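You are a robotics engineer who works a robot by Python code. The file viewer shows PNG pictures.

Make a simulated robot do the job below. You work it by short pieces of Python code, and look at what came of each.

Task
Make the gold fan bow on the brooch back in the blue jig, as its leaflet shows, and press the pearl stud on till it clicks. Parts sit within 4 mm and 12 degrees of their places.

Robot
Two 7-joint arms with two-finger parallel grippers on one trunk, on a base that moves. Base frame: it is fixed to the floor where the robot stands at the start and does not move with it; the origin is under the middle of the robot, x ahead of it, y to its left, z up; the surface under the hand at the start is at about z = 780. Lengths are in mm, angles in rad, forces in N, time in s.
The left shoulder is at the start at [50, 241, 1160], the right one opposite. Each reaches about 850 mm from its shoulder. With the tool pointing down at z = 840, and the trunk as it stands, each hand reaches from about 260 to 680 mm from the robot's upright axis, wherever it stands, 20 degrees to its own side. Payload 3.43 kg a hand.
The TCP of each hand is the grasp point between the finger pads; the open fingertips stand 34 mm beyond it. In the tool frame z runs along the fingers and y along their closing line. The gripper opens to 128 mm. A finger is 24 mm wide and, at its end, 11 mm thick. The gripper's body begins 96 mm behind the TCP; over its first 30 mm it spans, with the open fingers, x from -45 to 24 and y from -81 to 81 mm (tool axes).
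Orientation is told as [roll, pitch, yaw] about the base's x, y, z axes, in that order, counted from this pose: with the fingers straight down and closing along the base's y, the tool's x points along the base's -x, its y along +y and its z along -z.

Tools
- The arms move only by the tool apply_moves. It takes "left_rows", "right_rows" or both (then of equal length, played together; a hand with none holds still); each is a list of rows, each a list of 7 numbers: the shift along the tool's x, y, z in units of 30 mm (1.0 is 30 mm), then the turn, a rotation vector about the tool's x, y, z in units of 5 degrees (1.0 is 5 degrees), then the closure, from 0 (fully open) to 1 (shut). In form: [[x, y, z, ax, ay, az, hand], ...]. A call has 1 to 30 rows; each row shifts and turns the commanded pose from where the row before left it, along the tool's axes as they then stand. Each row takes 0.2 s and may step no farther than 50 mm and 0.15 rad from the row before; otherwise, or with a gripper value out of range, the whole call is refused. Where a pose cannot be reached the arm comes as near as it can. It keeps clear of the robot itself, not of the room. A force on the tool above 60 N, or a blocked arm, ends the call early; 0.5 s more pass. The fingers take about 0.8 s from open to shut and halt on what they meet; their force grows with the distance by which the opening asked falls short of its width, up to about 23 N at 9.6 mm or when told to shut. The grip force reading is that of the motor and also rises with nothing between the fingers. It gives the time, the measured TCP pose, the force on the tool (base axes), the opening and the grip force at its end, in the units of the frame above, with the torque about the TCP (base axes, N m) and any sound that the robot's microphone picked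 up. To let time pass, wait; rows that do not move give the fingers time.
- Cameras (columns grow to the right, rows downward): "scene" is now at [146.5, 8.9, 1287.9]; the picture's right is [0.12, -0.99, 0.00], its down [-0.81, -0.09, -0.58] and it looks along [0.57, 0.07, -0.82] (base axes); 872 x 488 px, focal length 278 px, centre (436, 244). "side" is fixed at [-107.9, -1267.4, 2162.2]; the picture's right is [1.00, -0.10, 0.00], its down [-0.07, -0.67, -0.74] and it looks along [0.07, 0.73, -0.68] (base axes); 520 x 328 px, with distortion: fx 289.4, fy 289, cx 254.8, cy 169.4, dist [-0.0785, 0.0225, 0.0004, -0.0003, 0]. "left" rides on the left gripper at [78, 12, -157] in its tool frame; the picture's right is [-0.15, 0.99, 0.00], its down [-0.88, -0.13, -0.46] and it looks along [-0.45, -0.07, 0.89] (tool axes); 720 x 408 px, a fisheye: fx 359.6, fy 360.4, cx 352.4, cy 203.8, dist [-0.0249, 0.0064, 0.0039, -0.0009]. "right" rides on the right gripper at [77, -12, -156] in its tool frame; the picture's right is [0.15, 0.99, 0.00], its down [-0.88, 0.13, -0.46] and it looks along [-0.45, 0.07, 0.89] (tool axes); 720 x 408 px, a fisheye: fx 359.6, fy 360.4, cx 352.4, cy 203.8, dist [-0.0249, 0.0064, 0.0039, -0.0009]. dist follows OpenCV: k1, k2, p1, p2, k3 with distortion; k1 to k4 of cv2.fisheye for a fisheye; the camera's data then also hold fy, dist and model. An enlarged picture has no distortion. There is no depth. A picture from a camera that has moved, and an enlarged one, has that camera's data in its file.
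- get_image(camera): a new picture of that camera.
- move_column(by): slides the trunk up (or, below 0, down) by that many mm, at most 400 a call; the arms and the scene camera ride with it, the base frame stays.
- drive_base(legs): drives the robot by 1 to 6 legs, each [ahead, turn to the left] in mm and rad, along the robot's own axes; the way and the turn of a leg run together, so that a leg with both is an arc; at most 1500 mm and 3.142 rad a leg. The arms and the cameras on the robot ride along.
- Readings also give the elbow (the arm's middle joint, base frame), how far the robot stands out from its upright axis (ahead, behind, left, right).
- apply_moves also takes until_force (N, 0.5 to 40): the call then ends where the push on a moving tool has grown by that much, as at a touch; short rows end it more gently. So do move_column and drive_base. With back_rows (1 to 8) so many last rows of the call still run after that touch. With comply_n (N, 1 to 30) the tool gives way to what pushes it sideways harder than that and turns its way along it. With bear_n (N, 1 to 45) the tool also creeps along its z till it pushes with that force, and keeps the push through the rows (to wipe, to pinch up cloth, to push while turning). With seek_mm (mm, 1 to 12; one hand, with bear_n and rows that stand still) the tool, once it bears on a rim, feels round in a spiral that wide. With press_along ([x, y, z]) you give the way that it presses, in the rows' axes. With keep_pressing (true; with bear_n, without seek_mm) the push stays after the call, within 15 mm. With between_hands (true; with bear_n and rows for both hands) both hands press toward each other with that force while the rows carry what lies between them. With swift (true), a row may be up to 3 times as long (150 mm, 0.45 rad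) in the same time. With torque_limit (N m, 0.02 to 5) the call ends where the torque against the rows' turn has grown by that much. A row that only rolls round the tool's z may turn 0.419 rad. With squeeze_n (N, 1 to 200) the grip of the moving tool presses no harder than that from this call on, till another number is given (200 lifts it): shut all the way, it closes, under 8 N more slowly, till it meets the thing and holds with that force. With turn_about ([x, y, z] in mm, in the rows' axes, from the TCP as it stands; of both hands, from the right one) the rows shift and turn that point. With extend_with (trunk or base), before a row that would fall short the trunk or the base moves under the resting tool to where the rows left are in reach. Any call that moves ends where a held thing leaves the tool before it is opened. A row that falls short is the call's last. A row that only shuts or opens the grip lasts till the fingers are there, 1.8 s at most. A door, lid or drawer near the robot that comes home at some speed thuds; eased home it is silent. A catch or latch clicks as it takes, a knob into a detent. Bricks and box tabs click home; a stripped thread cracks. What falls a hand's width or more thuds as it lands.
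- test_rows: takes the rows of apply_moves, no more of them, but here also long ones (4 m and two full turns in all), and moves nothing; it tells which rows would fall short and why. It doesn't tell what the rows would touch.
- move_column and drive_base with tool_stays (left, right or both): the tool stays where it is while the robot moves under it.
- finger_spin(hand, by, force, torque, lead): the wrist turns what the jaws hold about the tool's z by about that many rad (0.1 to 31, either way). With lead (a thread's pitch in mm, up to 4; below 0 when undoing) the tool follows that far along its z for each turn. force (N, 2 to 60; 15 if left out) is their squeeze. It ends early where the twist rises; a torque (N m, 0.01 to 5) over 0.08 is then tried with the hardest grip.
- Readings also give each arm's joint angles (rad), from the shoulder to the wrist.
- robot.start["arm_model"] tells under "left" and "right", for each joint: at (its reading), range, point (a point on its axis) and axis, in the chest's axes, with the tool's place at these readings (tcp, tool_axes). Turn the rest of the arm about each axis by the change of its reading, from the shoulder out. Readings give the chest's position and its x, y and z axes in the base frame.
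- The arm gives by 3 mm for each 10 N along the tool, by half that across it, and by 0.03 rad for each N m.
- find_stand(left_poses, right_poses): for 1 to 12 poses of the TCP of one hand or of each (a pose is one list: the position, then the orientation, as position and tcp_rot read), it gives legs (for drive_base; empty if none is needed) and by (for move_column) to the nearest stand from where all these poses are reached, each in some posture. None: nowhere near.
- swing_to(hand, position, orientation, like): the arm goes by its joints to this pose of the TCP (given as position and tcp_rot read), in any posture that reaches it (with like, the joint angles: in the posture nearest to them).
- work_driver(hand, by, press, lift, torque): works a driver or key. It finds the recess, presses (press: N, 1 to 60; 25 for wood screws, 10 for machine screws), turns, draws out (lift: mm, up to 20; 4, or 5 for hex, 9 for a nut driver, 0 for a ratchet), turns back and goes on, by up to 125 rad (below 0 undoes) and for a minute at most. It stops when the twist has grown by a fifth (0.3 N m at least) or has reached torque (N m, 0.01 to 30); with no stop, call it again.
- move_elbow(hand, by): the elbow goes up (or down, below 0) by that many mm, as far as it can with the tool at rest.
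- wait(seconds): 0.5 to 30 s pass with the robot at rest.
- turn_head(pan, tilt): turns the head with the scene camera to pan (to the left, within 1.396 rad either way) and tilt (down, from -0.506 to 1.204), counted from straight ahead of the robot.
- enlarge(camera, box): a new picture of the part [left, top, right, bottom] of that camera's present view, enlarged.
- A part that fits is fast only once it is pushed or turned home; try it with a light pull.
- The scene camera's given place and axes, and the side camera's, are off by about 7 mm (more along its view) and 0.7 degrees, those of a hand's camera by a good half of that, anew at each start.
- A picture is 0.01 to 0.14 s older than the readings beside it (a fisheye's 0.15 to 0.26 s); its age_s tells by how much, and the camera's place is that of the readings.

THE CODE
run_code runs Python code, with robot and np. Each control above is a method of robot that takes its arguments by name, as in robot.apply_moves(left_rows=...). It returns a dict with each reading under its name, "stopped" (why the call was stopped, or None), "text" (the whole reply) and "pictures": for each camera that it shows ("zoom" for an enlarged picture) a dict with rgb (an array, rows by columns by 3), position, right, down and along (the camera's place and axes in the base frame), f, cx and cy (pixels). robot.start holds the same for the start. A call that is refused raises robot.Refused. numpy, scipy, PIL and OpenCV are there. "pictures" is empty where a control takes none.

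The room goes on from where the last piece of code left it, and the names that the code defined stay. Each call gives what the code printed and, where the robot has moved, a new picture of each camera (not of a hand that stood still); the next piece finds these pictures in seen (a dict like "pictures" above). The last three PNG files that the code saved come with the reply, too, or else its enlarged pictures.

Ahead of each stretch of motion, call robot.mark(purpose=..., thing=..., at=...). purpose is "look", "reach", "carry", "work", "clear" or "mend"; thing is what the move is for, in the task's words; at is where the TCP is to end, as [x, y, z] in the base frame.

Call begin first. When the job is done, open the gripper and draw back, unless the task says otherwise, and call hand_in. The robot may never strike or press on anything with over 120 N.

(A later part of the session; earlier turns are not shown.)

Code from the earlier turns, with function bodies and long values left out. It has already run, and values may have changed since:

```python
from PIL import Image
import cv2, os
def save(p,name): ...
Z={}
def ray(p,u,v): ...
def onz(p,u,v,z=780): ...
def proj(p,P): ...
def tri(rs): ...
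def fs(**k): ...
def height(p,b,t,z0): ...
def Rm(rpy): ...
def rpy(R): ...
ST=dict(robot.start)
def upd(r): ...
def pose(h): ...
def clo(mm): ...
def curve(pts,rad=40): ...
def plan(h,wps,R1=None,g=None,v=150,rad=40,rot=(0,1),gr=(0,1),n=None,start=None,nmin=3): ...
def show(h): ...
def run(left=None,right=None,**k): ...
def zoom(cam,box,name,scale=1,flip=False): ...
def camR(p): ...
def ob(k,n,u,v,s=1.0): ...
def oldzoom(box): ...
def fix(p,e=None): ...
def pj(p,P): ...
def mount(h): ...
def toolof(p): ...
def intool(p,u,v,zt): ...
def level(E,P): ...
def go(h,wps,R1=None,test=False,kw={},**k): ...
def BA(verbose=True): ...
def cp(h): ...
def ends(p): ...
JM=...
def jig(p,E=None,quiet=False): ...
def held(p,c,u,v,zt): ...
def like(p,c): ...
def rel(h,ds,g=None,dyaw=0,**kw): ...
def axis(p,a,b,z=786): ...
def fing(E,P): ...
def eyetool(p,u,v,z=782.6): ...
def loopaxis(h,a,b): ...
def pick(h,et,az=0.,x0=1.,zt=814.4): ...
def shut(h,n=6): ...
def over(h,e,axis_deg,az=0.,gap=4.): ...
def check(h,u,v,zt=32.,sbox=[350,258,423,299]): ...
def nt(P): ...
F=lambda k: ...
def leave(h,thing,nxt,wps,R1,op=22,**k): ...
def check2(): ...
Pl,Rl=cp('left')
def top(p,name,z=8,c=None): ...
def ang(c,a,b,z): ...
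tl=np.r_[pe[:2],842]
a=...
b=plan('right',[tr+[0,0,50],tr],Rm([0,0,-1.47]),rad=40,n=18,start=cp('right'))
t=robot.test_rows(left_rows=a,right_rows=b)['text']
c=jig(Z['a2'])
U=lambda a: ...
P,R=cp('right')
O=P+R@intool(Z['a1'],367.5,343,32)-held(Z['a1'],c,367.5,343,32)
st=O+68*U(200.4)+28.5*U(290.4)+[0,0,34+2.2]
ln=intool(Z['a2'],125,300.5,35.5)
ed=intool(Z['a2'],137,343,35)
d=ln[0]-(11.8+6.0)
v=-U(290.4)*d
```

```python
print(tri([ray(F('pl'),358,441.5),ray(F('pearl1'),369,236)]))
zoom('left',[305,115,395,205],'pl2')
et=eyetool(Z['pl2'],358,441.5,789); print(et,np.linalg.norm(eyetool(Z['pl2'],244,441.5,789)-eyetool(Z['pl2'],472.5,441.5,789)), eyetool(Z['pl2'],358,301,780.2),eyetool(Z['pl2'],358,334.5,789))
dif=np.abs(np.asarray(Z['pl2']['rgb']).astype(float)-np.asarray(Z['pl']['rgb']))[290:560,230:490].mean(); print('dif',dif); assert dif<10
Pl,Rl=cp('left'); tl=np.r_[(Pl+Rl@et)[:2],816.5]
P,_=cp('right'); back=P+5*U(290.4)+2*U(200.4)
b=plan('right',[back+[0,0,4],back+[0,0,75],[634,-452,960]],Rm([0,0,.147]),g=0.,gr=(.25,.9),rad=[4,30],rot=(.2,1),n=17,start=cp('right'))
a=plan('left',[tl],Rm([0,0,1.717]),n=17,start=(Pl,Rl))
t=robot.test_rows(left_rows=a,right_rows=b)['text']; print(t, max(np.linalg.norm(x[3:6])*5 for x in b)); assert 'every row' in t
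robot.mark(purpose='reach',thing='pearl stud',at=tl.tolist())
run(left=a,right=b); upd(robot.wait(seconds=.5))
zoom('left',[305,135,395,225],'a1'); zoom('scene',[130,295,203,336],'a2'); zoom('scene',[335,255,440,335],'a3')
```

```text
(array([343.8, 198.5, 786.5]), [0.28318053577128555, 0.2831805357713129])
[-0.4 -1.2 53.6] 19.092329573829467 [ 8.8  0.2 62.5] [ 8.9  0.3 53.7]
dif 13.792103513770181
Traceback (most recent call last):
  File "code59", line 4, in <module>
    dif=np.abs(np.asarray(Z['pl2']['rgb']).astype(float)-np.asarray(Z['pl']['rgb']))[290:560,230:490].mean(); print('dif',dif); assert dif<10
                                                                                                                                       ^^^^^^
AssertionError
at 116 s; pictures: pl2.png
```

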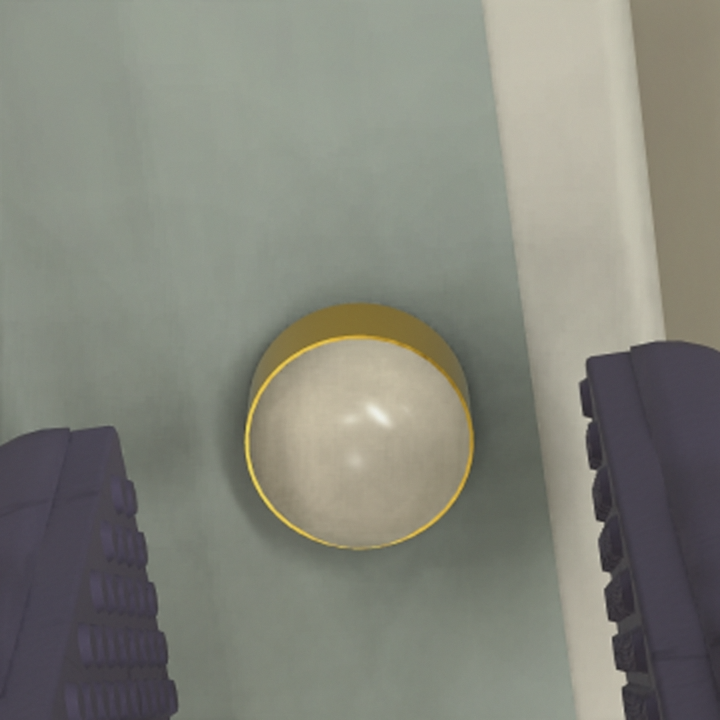

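```python
Pl,Rl=cp('left'); tl=np.r_[(Pl+Rl@et)[:2],816.5]
P,_=cp('right'); back=P+5*U(290.4)+2*U(200.4)
b=plan('right',[back+[0,0,4],back+[0,0,75],[634,-452,960]],Rm([0,0,.147]),g=0.,gr=(.25,.9),rad=[4,30],rot=(.2,1),n=17,start=cp('right'))
a=plan('left',[tl],Rm([0,0,1.717]),n=17,start=(Pl,Rl))
t=robot.test_rows(left_rows=a,right_rows=b)['text']; print(t, max(np.linalg.norm(x[3:6])*5 for x in b)); assert 'every row' in t
robot.mark(purpose='reach',thing='pearl stud',at=tl.tolist())
run(left=a,right=b); upd(robot.wait(seconds=.5)); print(cp('left')[0])
zoom('left',[305,135,395,225],'a1'); zoom('scene',[130,295,203,336],'a2'); zoom('scene',[335,255,440,335],'a3')
```

```text
every row is in reach 7.895966227494916
left t 119.8 pos [343.8, 196.4, 817.0] rot [0.003, 0.001, 1.714] F [0.0, 0.4, 0.1] T [-0.01, -0.02, -0.01] open 34.0 0.1 q [1.569, 1.878, -1.937, 1.96, -1.714, 1.232, -1.457] elb [62.8, 170.4, 1154.3] chest [162.1, -364.4, 1161.6] stop None
right t 119.8 pos [634.5, -450.6, 958.7] rot [0.003, 0.004, 0.145] F [0.2, 0.2, 0.3] T [-0.01, 0.05, 0.01] open 126.7 0.0 q [1.557, 0.642, -1.452, 1.766, -1.555, 1.681, -2.028] elb [525.6, -729.1, 1161.8] chest [162.1, -364.4, 1161.6] stop None
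{"left joints allow a turn about the tool's z of": [1.571, -4.363], "right joints allow a turn about the tool's z of": [4.887, -0.873]}
[343.3 196.5 817.3]
at 120 s; pictures: scene, right, left, side, a1.png, a2.png, a3.png
```

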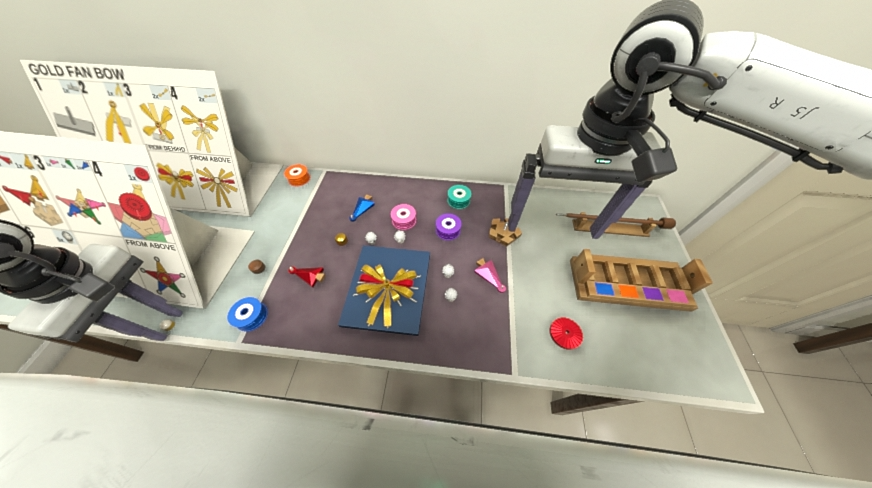

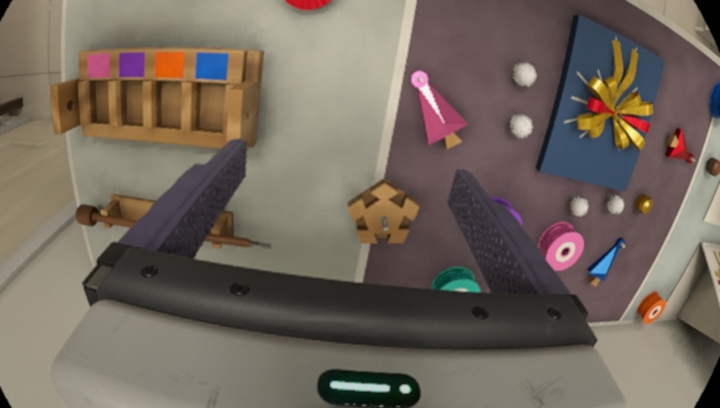

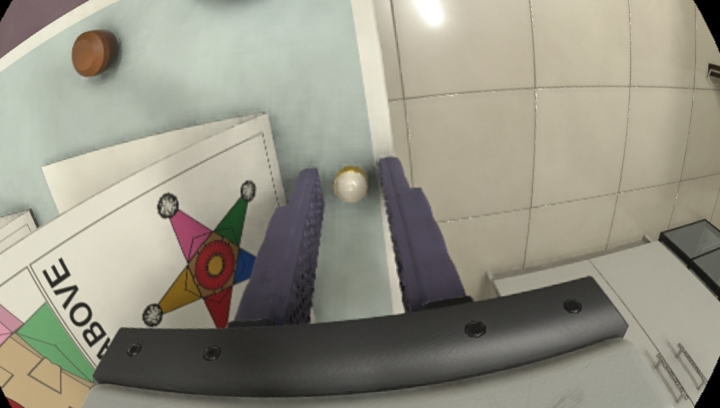

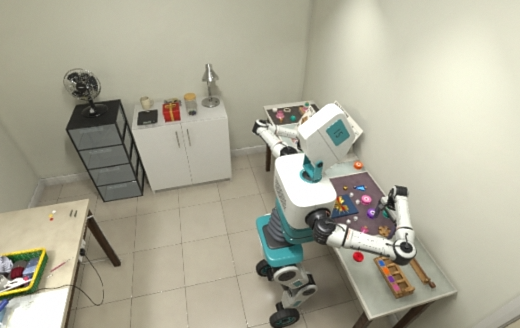

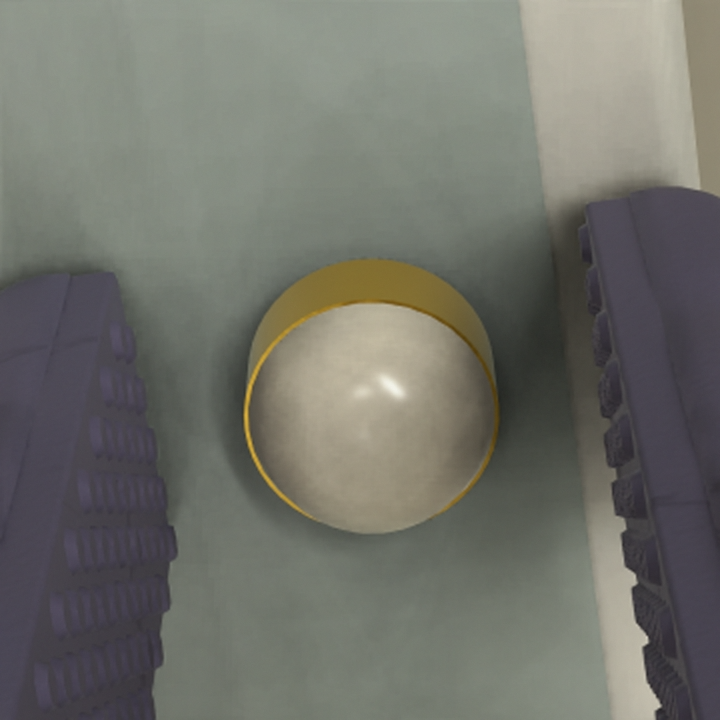

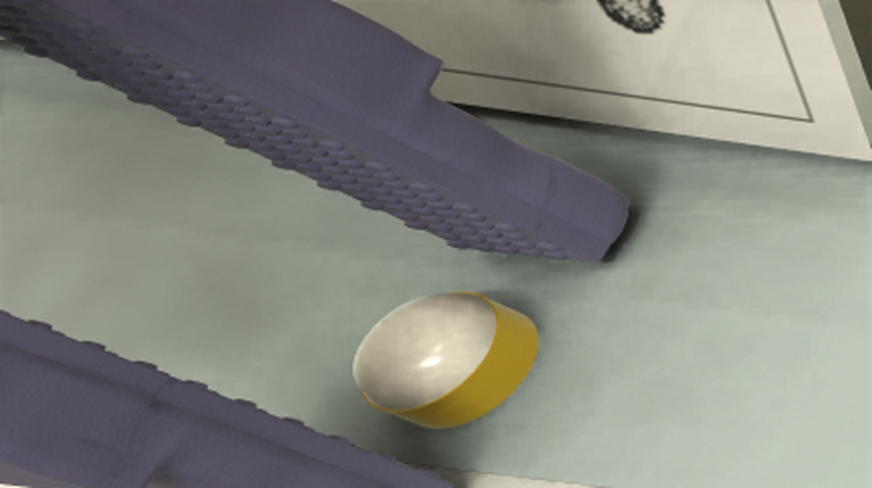

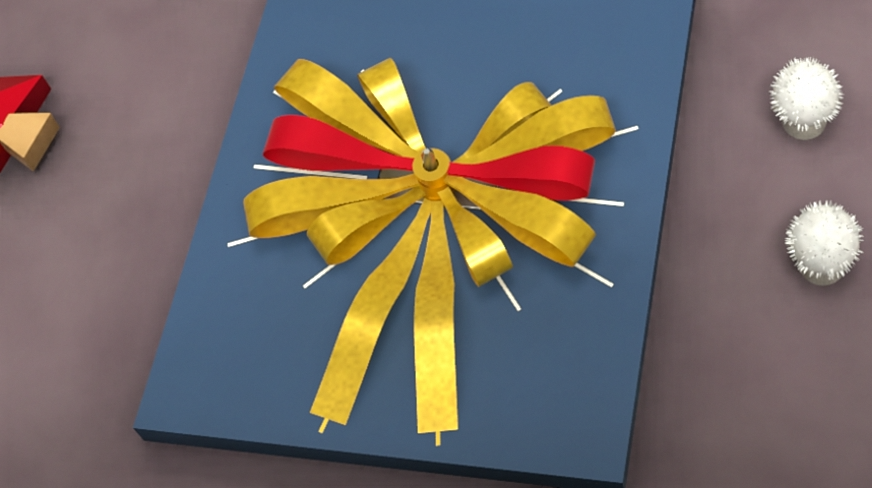

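```python
Z['bow0']=Z['a3']
run(left=[[0,.5/30,.5/30,0,0,0,clo(24)],[0,0,0,0,0,0,1.]],squeeze_n=200); upd(robot.wait(seconds=.5)); show('left'); print(cp('left')[0])
zoom('left',[320,150,380,210],'a1'); zoom('right',[555,55,675,175],'rb0')
```

```text
left t 121.2 pos [343.2, 198.1, 817.0] rot [0.003, 0.001, 1.714] F [0.3, 0.4, 0.1] T [-0.01, 0.0, -0.03] open 17.9 22.7 q [1.567, 1.878, -1.937, 1.958, -1.714, 1.232, -1.459] elb [64.3, 169.8, 1154.1] chest [162.0, -364.3, 1161.5] stop None
{"left joints allow a turn about the tool's z of": [1.571, -4.363]}
left t 121.7 pos [343.3, 197.9, 817.0] rot [0.003, 0.001, 1.714] F [0.6, -1.2, 0.7] T [0.0, 0.0, 0.03] open 17.9 22.5 q [1.567, 1.878, -1.937, 1.958, -1.714, 1.23, -1.459] elb [64.3, 169.8, 1154.1] chest [162.0, -364.4, 1161.6] stop None
[343.1 197.5 817.2]
at 122 s; pictures: scene, left, side, a1.png, rb0.png
```

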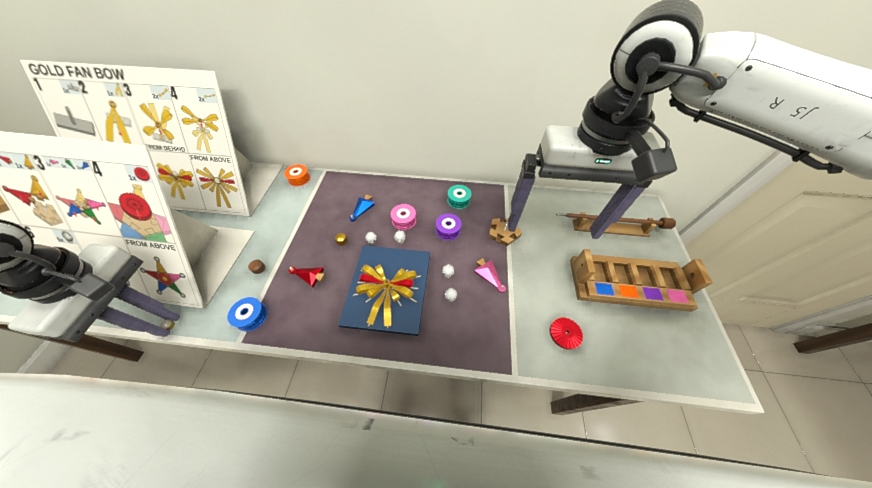

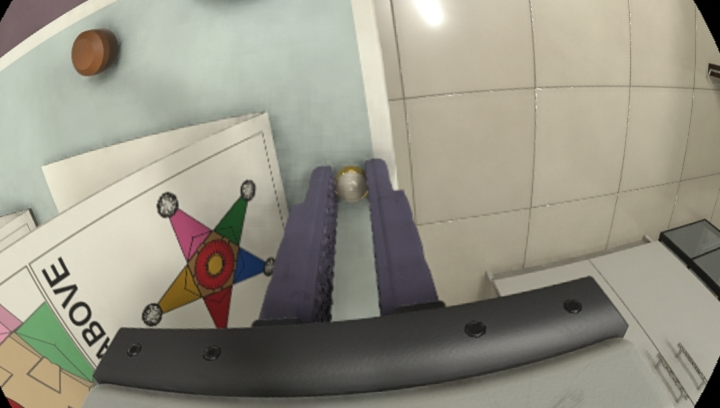

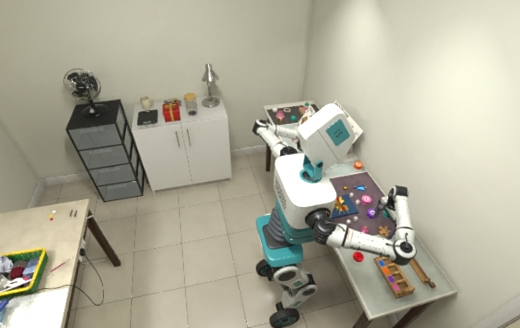

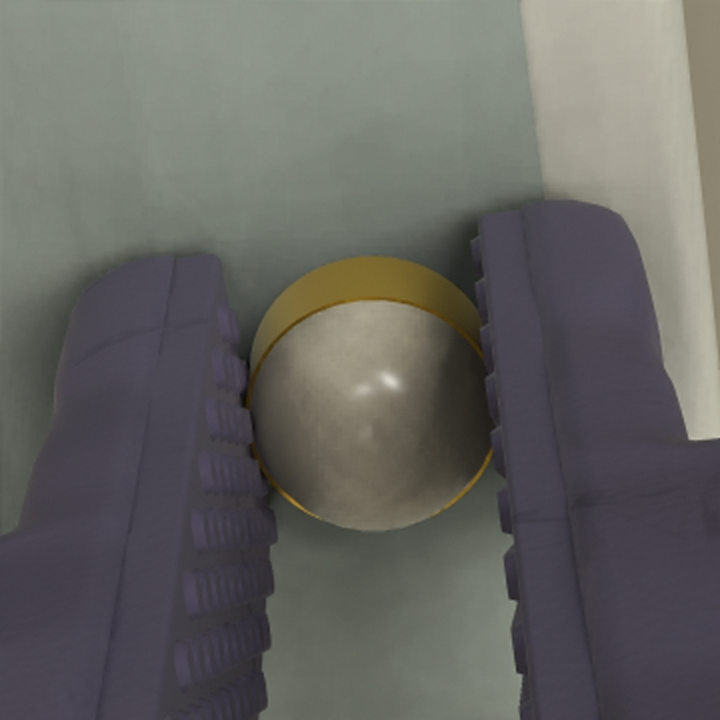

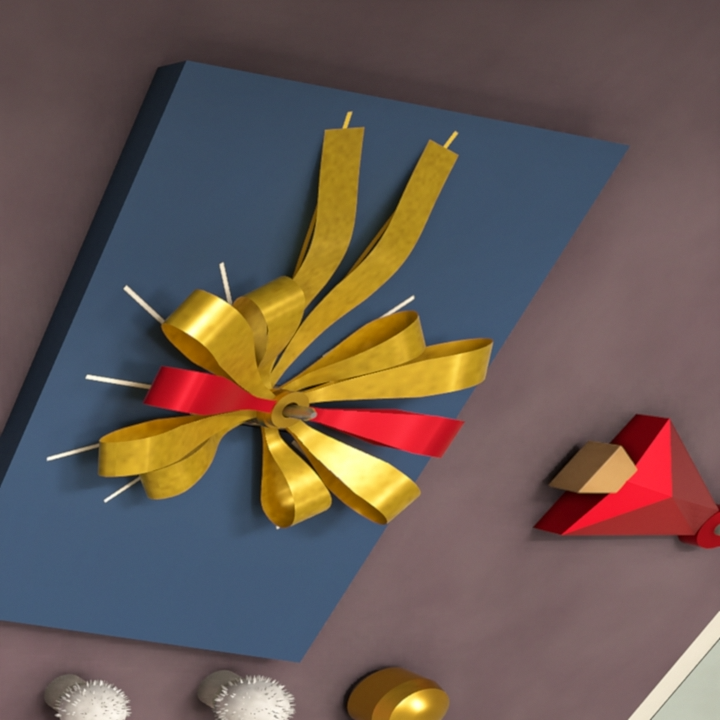

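```python
e=intool(Z['a1'],373,413,28.1); print(e, intool(Z['a1'],373,298,28.1), intool(Z['a1'],373,255.5,36.9), intool(Z['a1'],246,413,28.1))
R1=Rm([0,0,1.717]); tg=np.array([522.3,-175,816.8+4.5])-R1@np.array([e[0],e[1],36.9])
robot.mark(purpose='carry',thing='pearl stud',at=tg.tolist())
P,_=cp('left')
go('left',[[P[0]-2,P[1],886],[352,95,889],[tg[0],tg[1],888],tg],R1,v=155,rad=[30,50,22],test=True)
upd(robot.wait(seconds=.5))
def check3():
    zoom('left',[320,150,380,210],'a1'); zoom('left',[220,45,480,305],'a2'); zoom('right',[560,65,650,155],'a3')
check3()
```

```text
[-0.8  0.1 28.1] [ 8.4  1.5 28.1] [ 8.4  1.5 36.9] [ 0.7 -9.3 28.1]
17 every row is in reach
left t 125.7 pos [523.8, -175.2, 859.4] rot [-0.004, 0.0, 1.72] F [0.6, -0.1, 0.8] T [-0.01, 0.0, -0.01] open 17.9 23.3 q [1.55, 0.684, -1.777, 2.039, -1.691, 1.382, -0.19] elb [405.2, 96.0, 1155.3] chest [162.0, -364.4, 1161.4] stop None
{"left joints allow a turn about the tool's z of": [2.793, -3.142]}
 cam pose [ 523.9 -175.4  859. ] [-0.0046, 0.0008, 1.7208]
at 126 s; pictures: scene, left, side, a1.png, a2.png, a3.png
```

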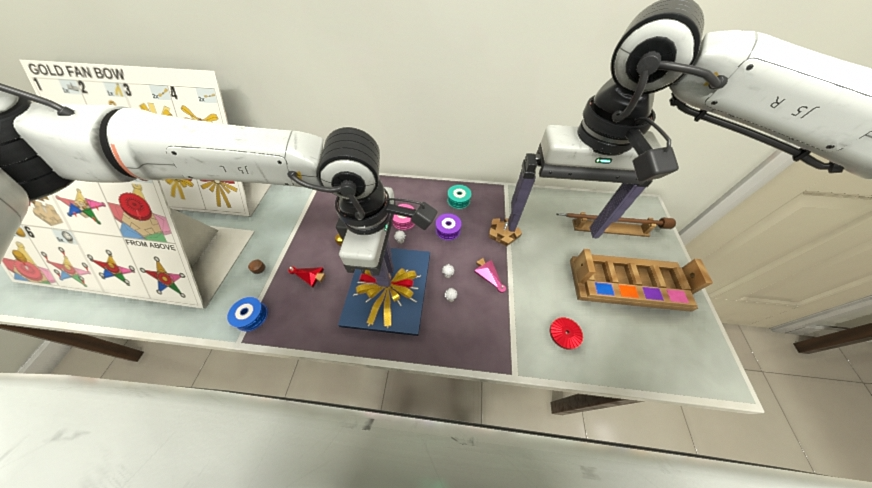

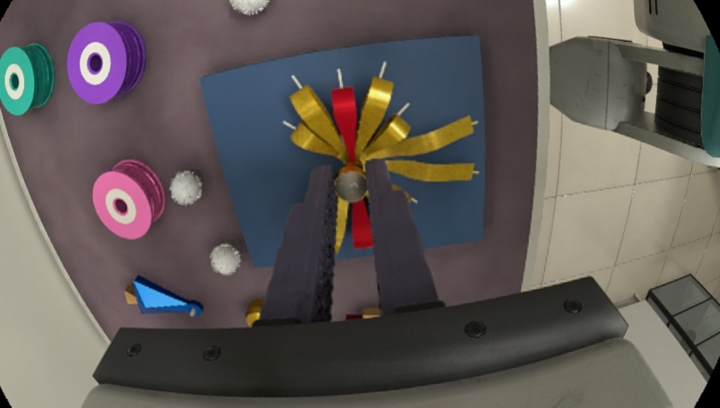

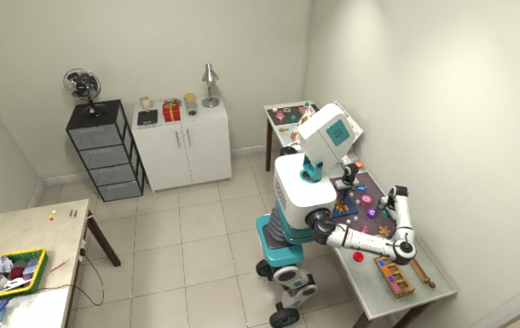

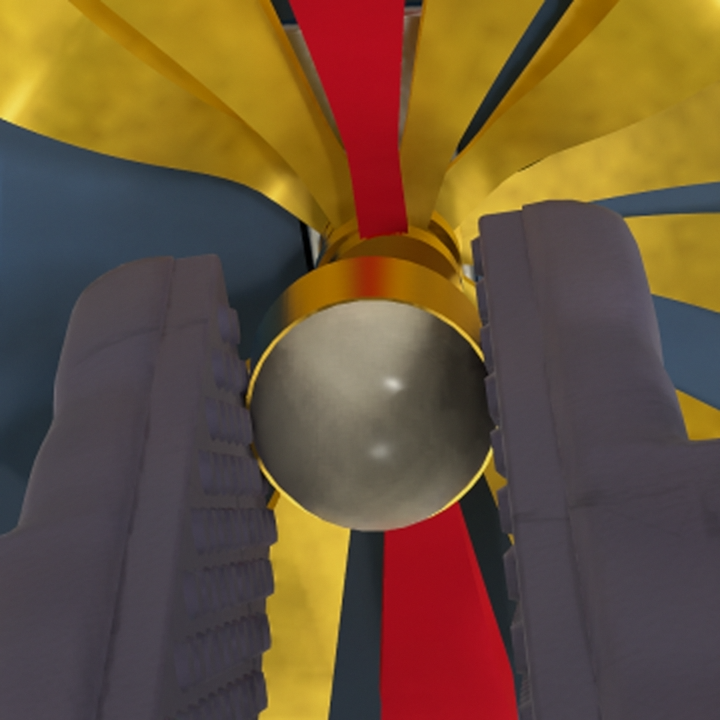

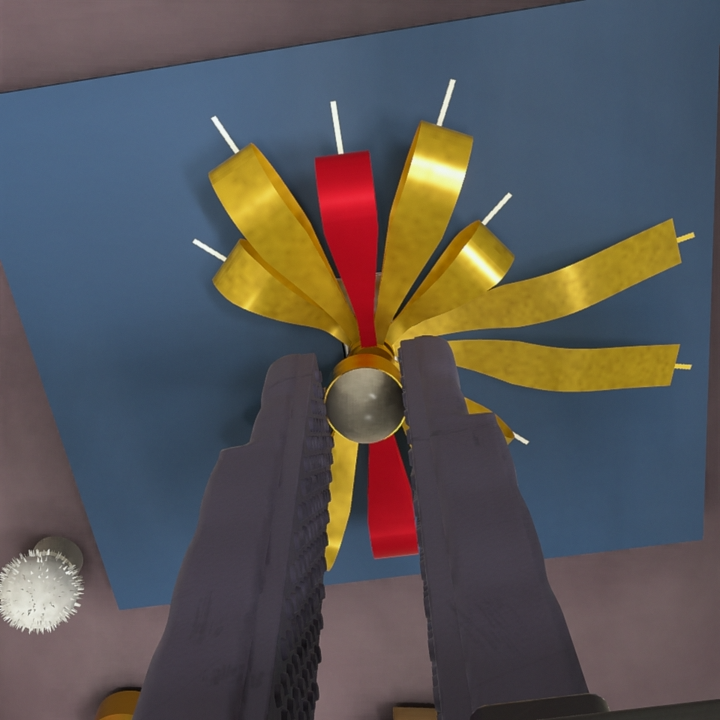

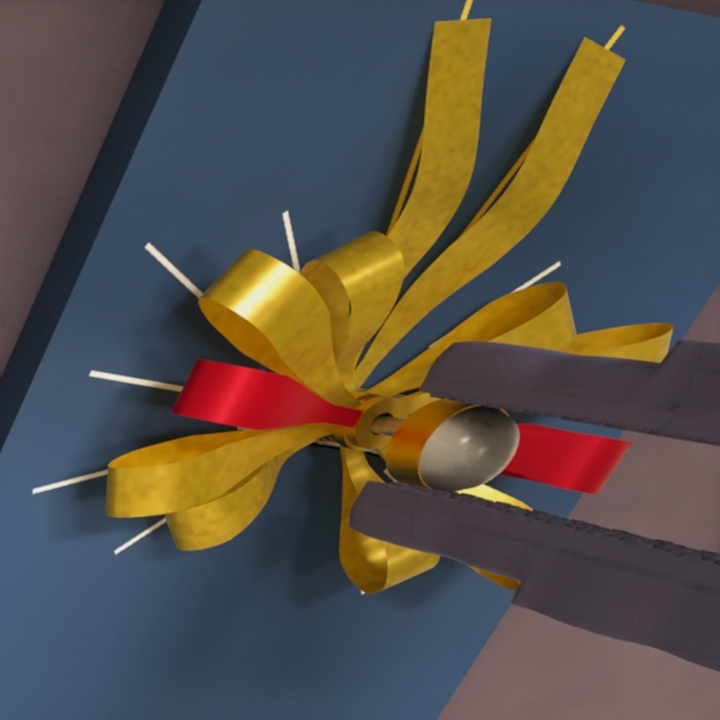

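```python
cb=jig(Z['bow0']); print([np.linalg.norm(onz(cb,*q,0)) for q in [(322,432),(438,445.5)]], 'tip',onz(cb,427,151,24.4))
if len(JM)==20: JM=np.r_[JM,[86.8*U(176.4),86.8*U(200.4)]]
cL=jig(Z['a2'],[(193,241),(213,117),(332.5,101),(452.5,79.5),(510,194),(694.5,234.5),(691.5,367),(528,443)])
cR=jig(Z['a3'],[(286,211),(146.5,245),(90,374),(33,491),(115,552.5),(560.5,263),(623,26.5)])
H=held(Z['a1'],cL,373,413,28.1); print('rim centre',H.round(2).tolist())
def circ(c,C,r): return np.array([pj(c,C+r*U(a)) for a in range(0,360,6)])
def draw(p,c,items,name,box,s=4):
    im=np.asarray(p['rgb']).astype(np.uint8)[box[1]:box[3],box[0]:box[2]]; im=cv2.resize(im,None,fx=s,fy=s,interpolation=cv2.INTER_CUBIC)
    for C,r,col in items:
        for q in circ(c,np.array(C,float),r): cv2.circle(im,tuple(int(round(x)) for x in (q-box[:2])*s),1,col,-1)
    Image.fromarray(im).save(name+'.png')
it=[(H,9.5,(0,255,255)),(H-[0,0,8.8],9.5,(0,255,0)),([0,0,16],5.9,(255,0,255)),([0,0,24.4],.9,(255,255,255))]
draw(Z['a3'],cR,it,'o1',[330,370,540,520],5); draw(Z['a1'],like(Z['a1'],cL),it,'o2',[220,200,530,550],3)
```

```text
jig fit scene 9 pts rms mm 0.07 [ 0.4 -1.   1.4  1.   1.3 -0.4]
[np.float64(86.85361108420962), np.float64(87.11780356031898)] tip [-0.1 -0.  24.4]
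 jig fit left 8 pts rms mm 0.10 [-2.  -1.6  2.6 -0.2 -0.7 -1. ]
 jig fit right 7 pts rms mm 0.15 [-1.2  0.1  2.1 -3.1  5.  -0.2]
rim centre [1.04, 0.28, 36.64]
at 126 s; pictures: o1.png, o2.png
```

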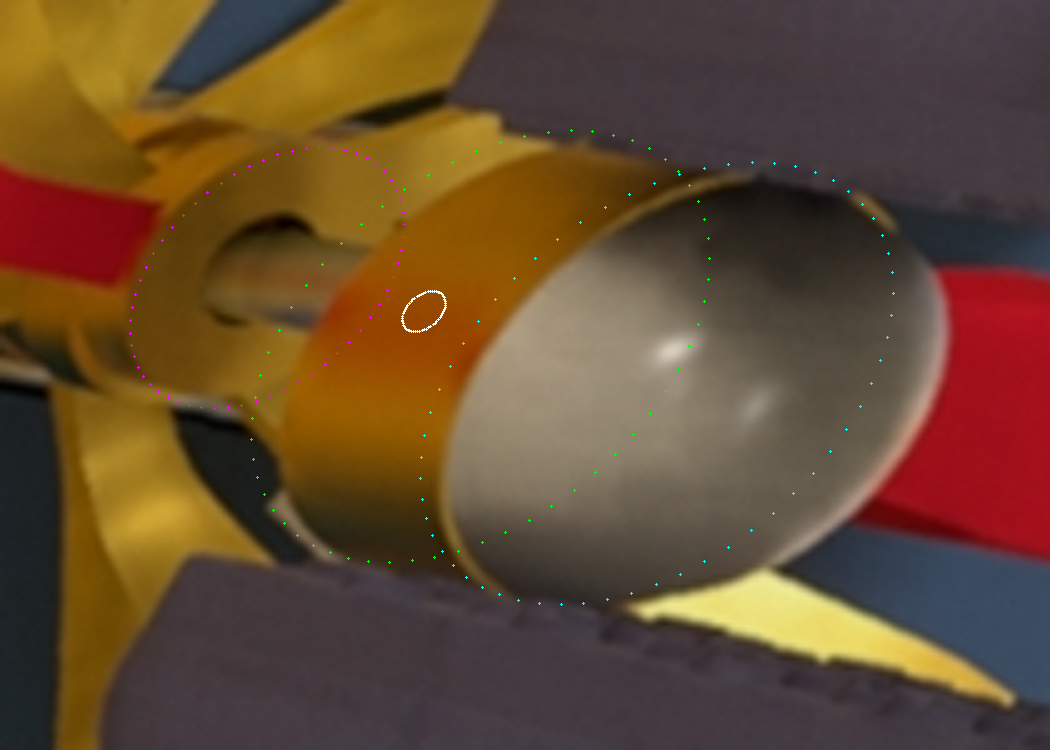

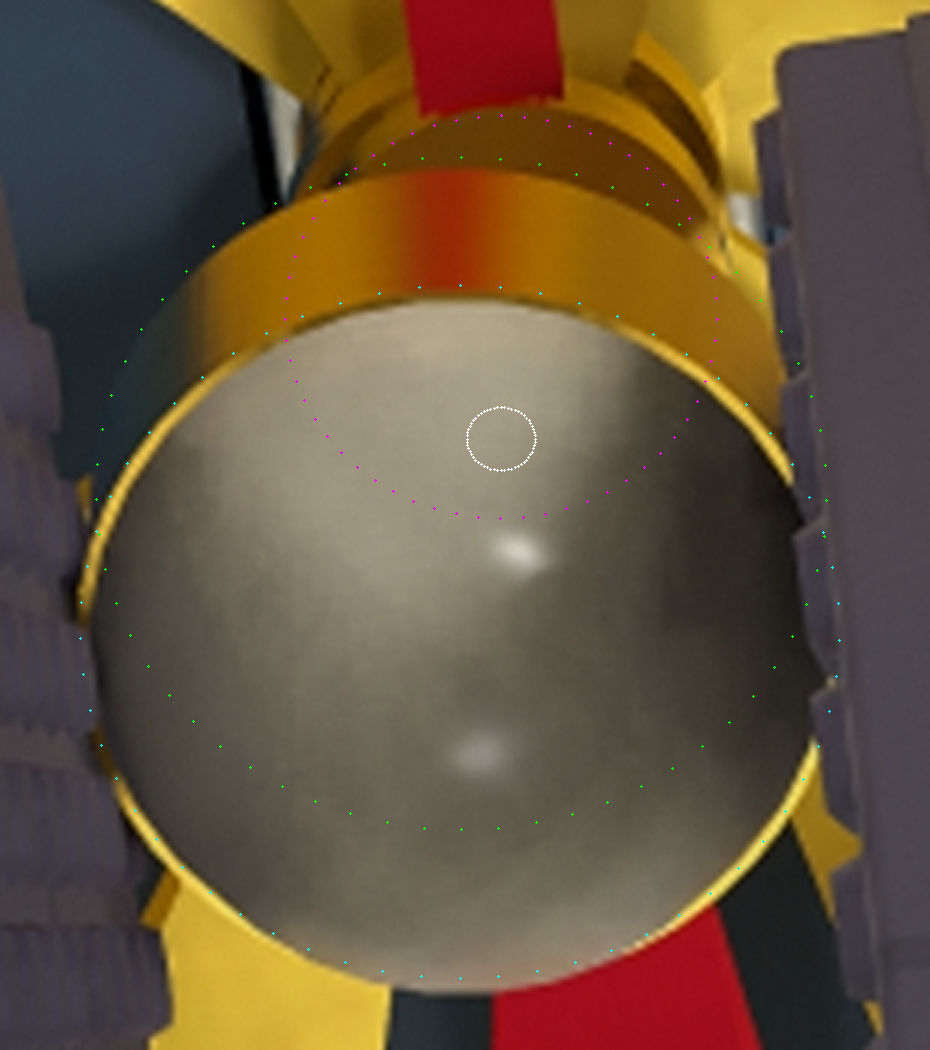

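```python
T,res=tri([ray(like(Z['a1'],cL),372.5,416),ray(cR,*(pj(cR,H)+[5.0,1.6]))]); print(T.round(2).tolist(),res)
gap=T[2]-8.6-24.4; print('gap',gap); assert 2<gap<9
robot.mark(purpose='carry',thing='pearl stud',at=[522.8,-175.4,855])
rel('left',[[-T[0],-T[1],-(gap-1)*.5],[0,0,-(gap-1)*.5]])
upd(robot.wait(seconds=.5)); check3()
```

```text
[1.14, -0.26, 38.41] [0.07546501829074923, 0.07546501829075627]
gap 5.41207643142311
left t 126.8 pos [523.5, -176.1, 855.7] rot [-0.002, 0.0, 1.718] F [1.1, 0.4, -0.4] T [-0.03, -0.01, -0.01] open 17.9 23.4 q [1.539, 0.682, -1.78, 2.033, -1.7, 1.375, -0.194] elb [402.2, 97.2, 1148.9] chest [162.1, -364.4, 1161.4] stop None
{"left joints allow a turn about the tool's z of": [2.793, -3.142]}
 pose [ 523.2 -176.1  854.1]
at 127 s; pictures: scene, left, side, a1.png, a2.png, a3.png
```

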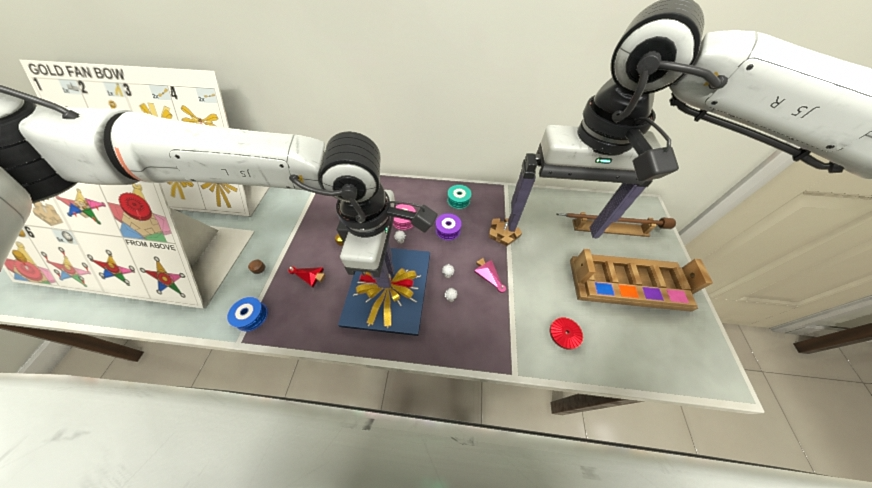

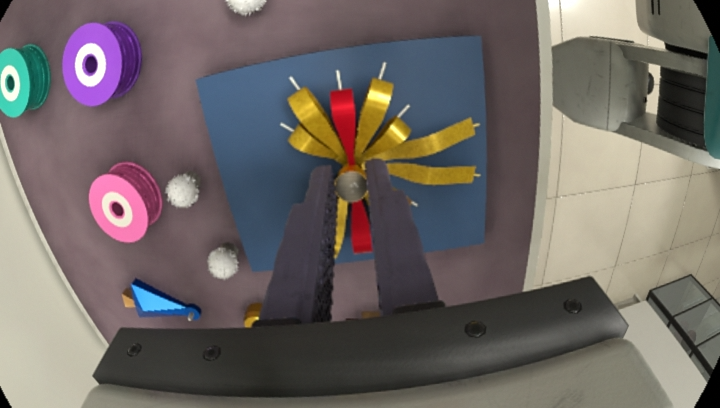

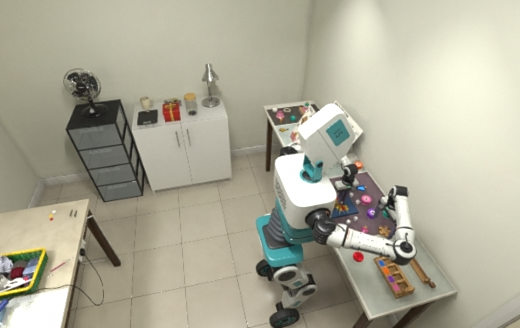

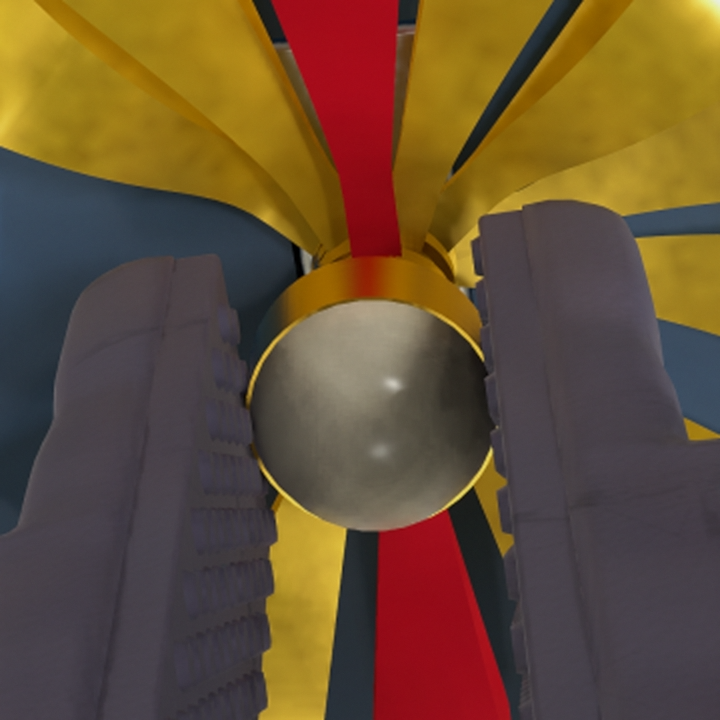

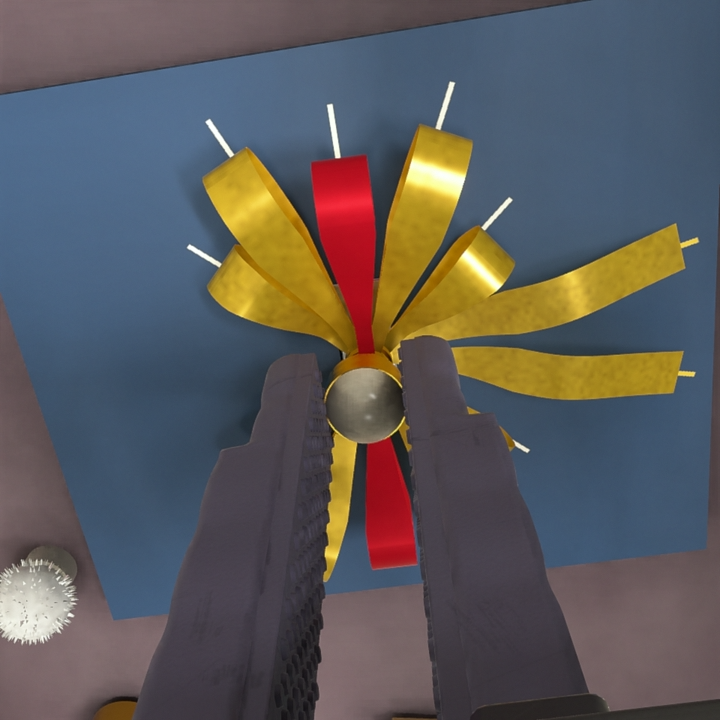

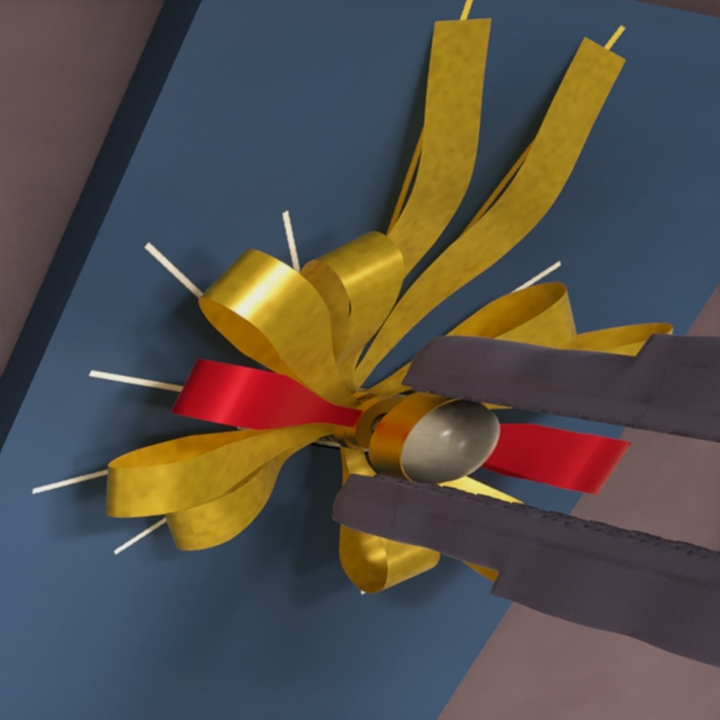

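```python
cL=jig(Z['a2'],[(187.5,246),(207.5,120.5),(329.5,104),(452,82),(511,199),(698.5,240),(695,374),(529,451.5)])
T2,res=tri([ray(like(Z['a1'],cL),372.5,416),ray(cR,*(pj(cR,T)+[-18.5,-7]))]); print(T2.round(2).tolist(),res)
assert np.linalg.norm(T2[:2])<1.3
robot.mark(purpose='work',thing='pearl stud',at=[523,-175.5,845])
r=rel('left',[[-.7*T2[0],-.7*T2[1],-.8]]+[[0,0,-1.]]*11,until_force=5); print(r['text'][:200]); print(r['text'][-300:])
upd(robot.wait(seconds=.5)); show('left'); check3()
```

```text
jig fit left 8 pts rms mm 0.10 [-2.9 -0.6  1.9 -0.1 -0.3 -2.1]
[0.59, -0.47, 33.58] [0.021308660410001793, 0.021308660409994244]
left t 130.3 pos [521.4, -175.3, 845.2] rot [-0.002, 0.0, 1.718] F [-0.6, 0.3, 1.1] T [0.03, 0.01, 0.01] open 17.9 22.9 q [1.522, 0.682, -1.791, 2.03, -1.721, 1.363, -0.19] elb [405.8, 94.3, 1147.1] chest [162.0, -364.4, 1161.3] stop stopped in row 12 (left hand): the force on the tool changed by as much as was asked; the commanded pose now lies on the row's line, as far along as the tool got
{"left joints allow a turn about the tool's z of": [2.793, -3.142], 'heard': 'snap', 'stopped in row 12 (left hand)': "the force on the tool changed by as much as was asked; the commanded pose now lies on the row's line, as far along as the tool got"}
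 pose [ 521.8 -175.8  845.6]
t: 130.3
left_position: [521.4, -175.3, 845.2]
left_tcp_rot: [-0.002, 0.0, 1.718]
left_ft_force: [-0.6, 0.3, 1.1]
left_torque: [0.03, 0.01, 0.01]
left_opening: 17.9
left_grip_force: 22.9
left_joint an
.4, 1161.3]
chest axes: [[0.9908, 0.1354, 0.0001], [-0.1354, 0.9908, 0.0], [-0.0001, 0.0, 1.0]]
head pan, tilt: [0.115, 0.956]
heard: snap
stopped in row 12 (left hand): the force on the tool changed by as much as was asked; the commanded pose now lies on the row's line, as far along as the tool got
left t 130.8 pos [521.4, -175.3, 845.2] rot [-0.002, 0.0, 1.718] F [0.6, 0.2, 0.5] T [0.02, 0.02, 0.03] open 17.9 22.8 q [1.522, 0.682, -1.791, 2.03, -1.721, 1.363, -0.19] elb [405.8, 94.3, 1147.1] chest [162.0, -364.4, 1161.4] stop None
at 131 s; pictures: scene, left, side, a1.png, a2.png, a3.png
```

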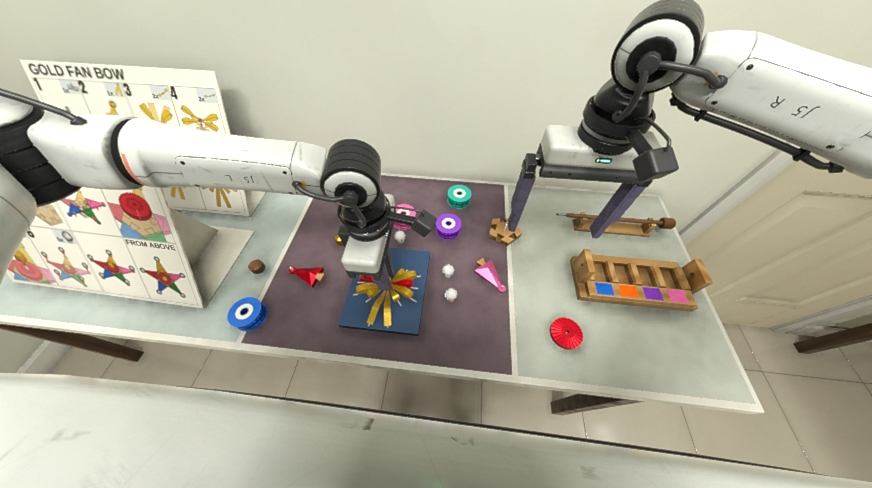

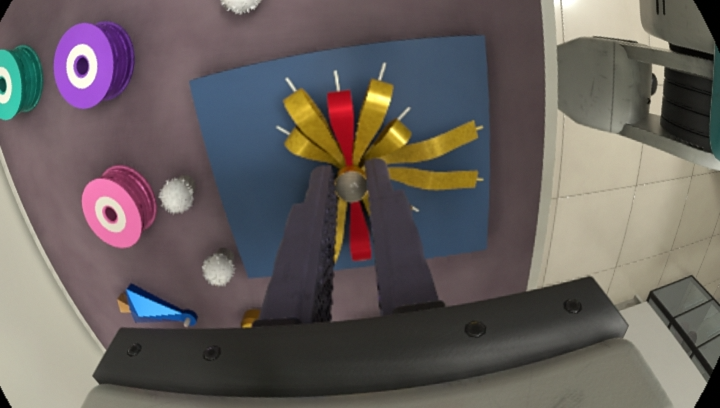

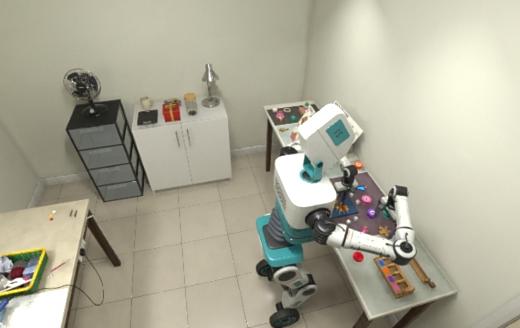

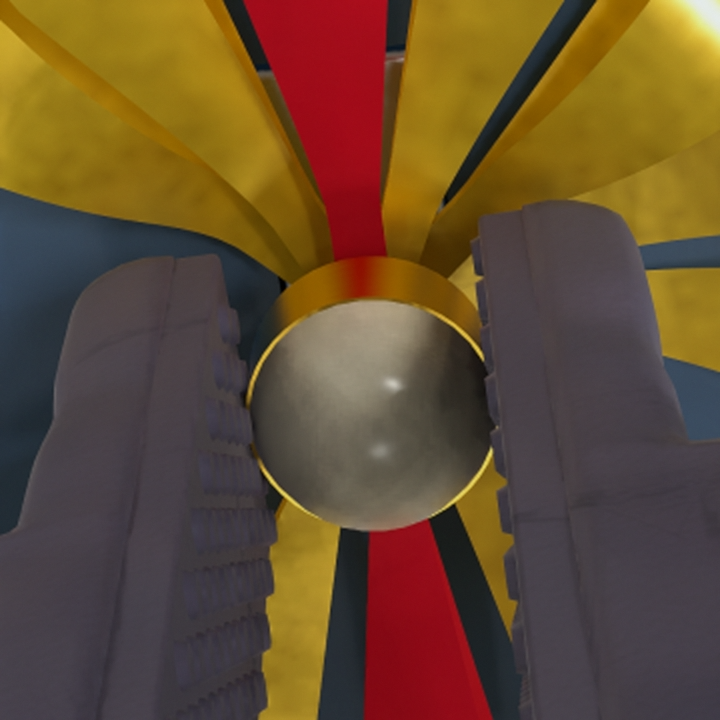

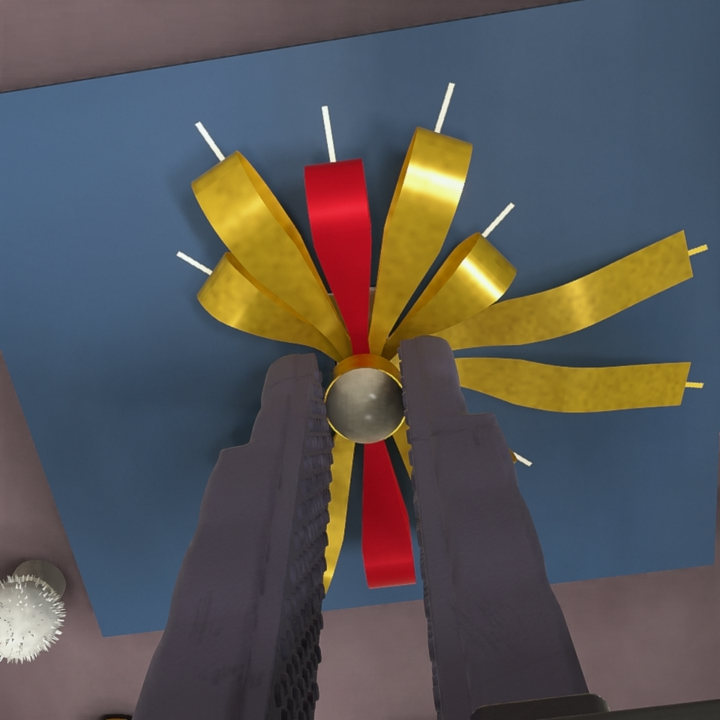

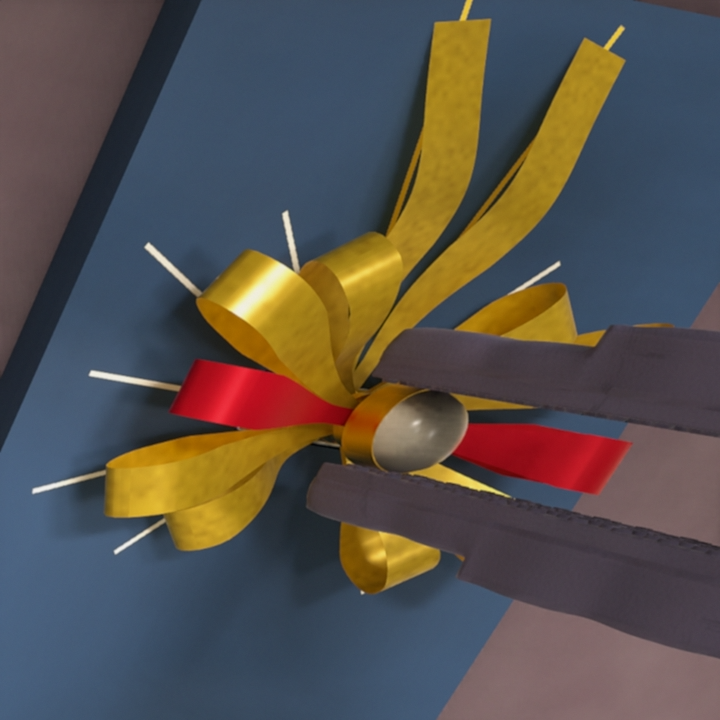

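```python
A0=Z['a3']; B0=Z['a2']
robot.mark(purpose='work',thing='pearl stud',at=[521.8,-175.6,845])
r=rel('left',[[0,0,-.8]]*6,until_force=10)
A1=zoom('right',[560,65,650,155],'b1')
r=rel('left',[[0,0,.7]]*3,until_force=12 if r['left_ft_force'][2]>3 else 4)
upd(robot.wait(seconds=.5)); show('left'); print(ST.get('left_mean force'))
zoom('left',[220,45,480,305],'a2'); A2=zoom('right',[560,65,650,155],'a3')
def sh(a,b,box):
    f=lambda p:cv2.cvtColor(np.asarray(p['rgb']).astype(np.uint8),cv2.COLOR_RGB2GRAY).astype(np.float32)[box[1]:box[3],box[0]:box[2]]
    W=np.eye(2,3,dtype=np.float32); _,W=cv2.findTransformECC(f(a),f(b),W,cv2.MOTION_TRANSLATION,(3,200,1e-6),None,7); return W[:,2].round(1)
for n,bx in [('stud',(335,375,480,480)),('red',(165,355,280,425)),('gold',(125,435,280,555)),('tail',(400,40,500,220)),('jig',(25,360,100,500))]:
    print(n,sh(A0,A1,bx),sh(A0,A2,bx))
```

```text
left t 132.8 pos [521.8, -175.6, 845.2] rot [-0.002, 0.0, 1.718] F [-0.2, 0.1, 1.4] T [0.04, 0.04, 0.0] open 17.9 23.1 q [1.52, 0.681, -1.789, 2.028, -1.721, 1.365, -0.19] elb [404.1, 92.9, 1144.3] chest [161.9, -364.4, 1161.3] stop stopped in row 6 (left hand): the force on the tool changed by as much as was asked; the commanded pose now lies on the row's line, as far along as the tool got
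{"left joints allow a turn about the tool's z of": [2.793, -3.142], 'stopped in row 6 (left hand)': "the force on the tool changed by as much as was asked; the commanded pose now lies on the row's line, as far along as the tool got"}
 pose [ 522.1 -176.1  845.6]
left t 133.7 pos [521.9, -175.9, 846.3] rot [-0.002, 0.0, 1.718] F [-1.3, 0.7, 0.0] T [0.0, -0.02, -0.02] open 17.9 22.6 q [1.522, 0.681, -1.787, 2.03, -1.719, 1.367, -0.19] elb [406.9, 93.8, 1146.7] chest [162.0, -364.4, 1161.4] stop None
{"left joints allow a turn about the tool's z of": [2.793, -3.142]}
 pose [ 521.6 -176.1  846.1]
left t 134.2 pos [522.1, -175.8, 846.4] rot [-0.002, 0.0, 1.718] F [-0.9, -0.1, -0.2] T [0.05, 0.0, -0.02] open 17.9 22.7 q [1.522, 0.681, -1.787, 2.03, -1.719, 1.367, -0.19] elb [406.9, 93.8, 1146.7] chest [162.0, -364.4, 1161.4] stop None
[-0.14, 0.35, -0.72]
stud [-0.5  1.4] [1.7 1.4]
red [0.1 0.3] [2.3 0.5]
gold [-0.1  0.9] [0.7 0.8]
tail [0.4 1.5] [ 1.6 -0.9]
jig [1.3 0.1] [-0.1  0.1]
at 134 s; pictures: scene, side, b1.png, a2.png, a3.png
```

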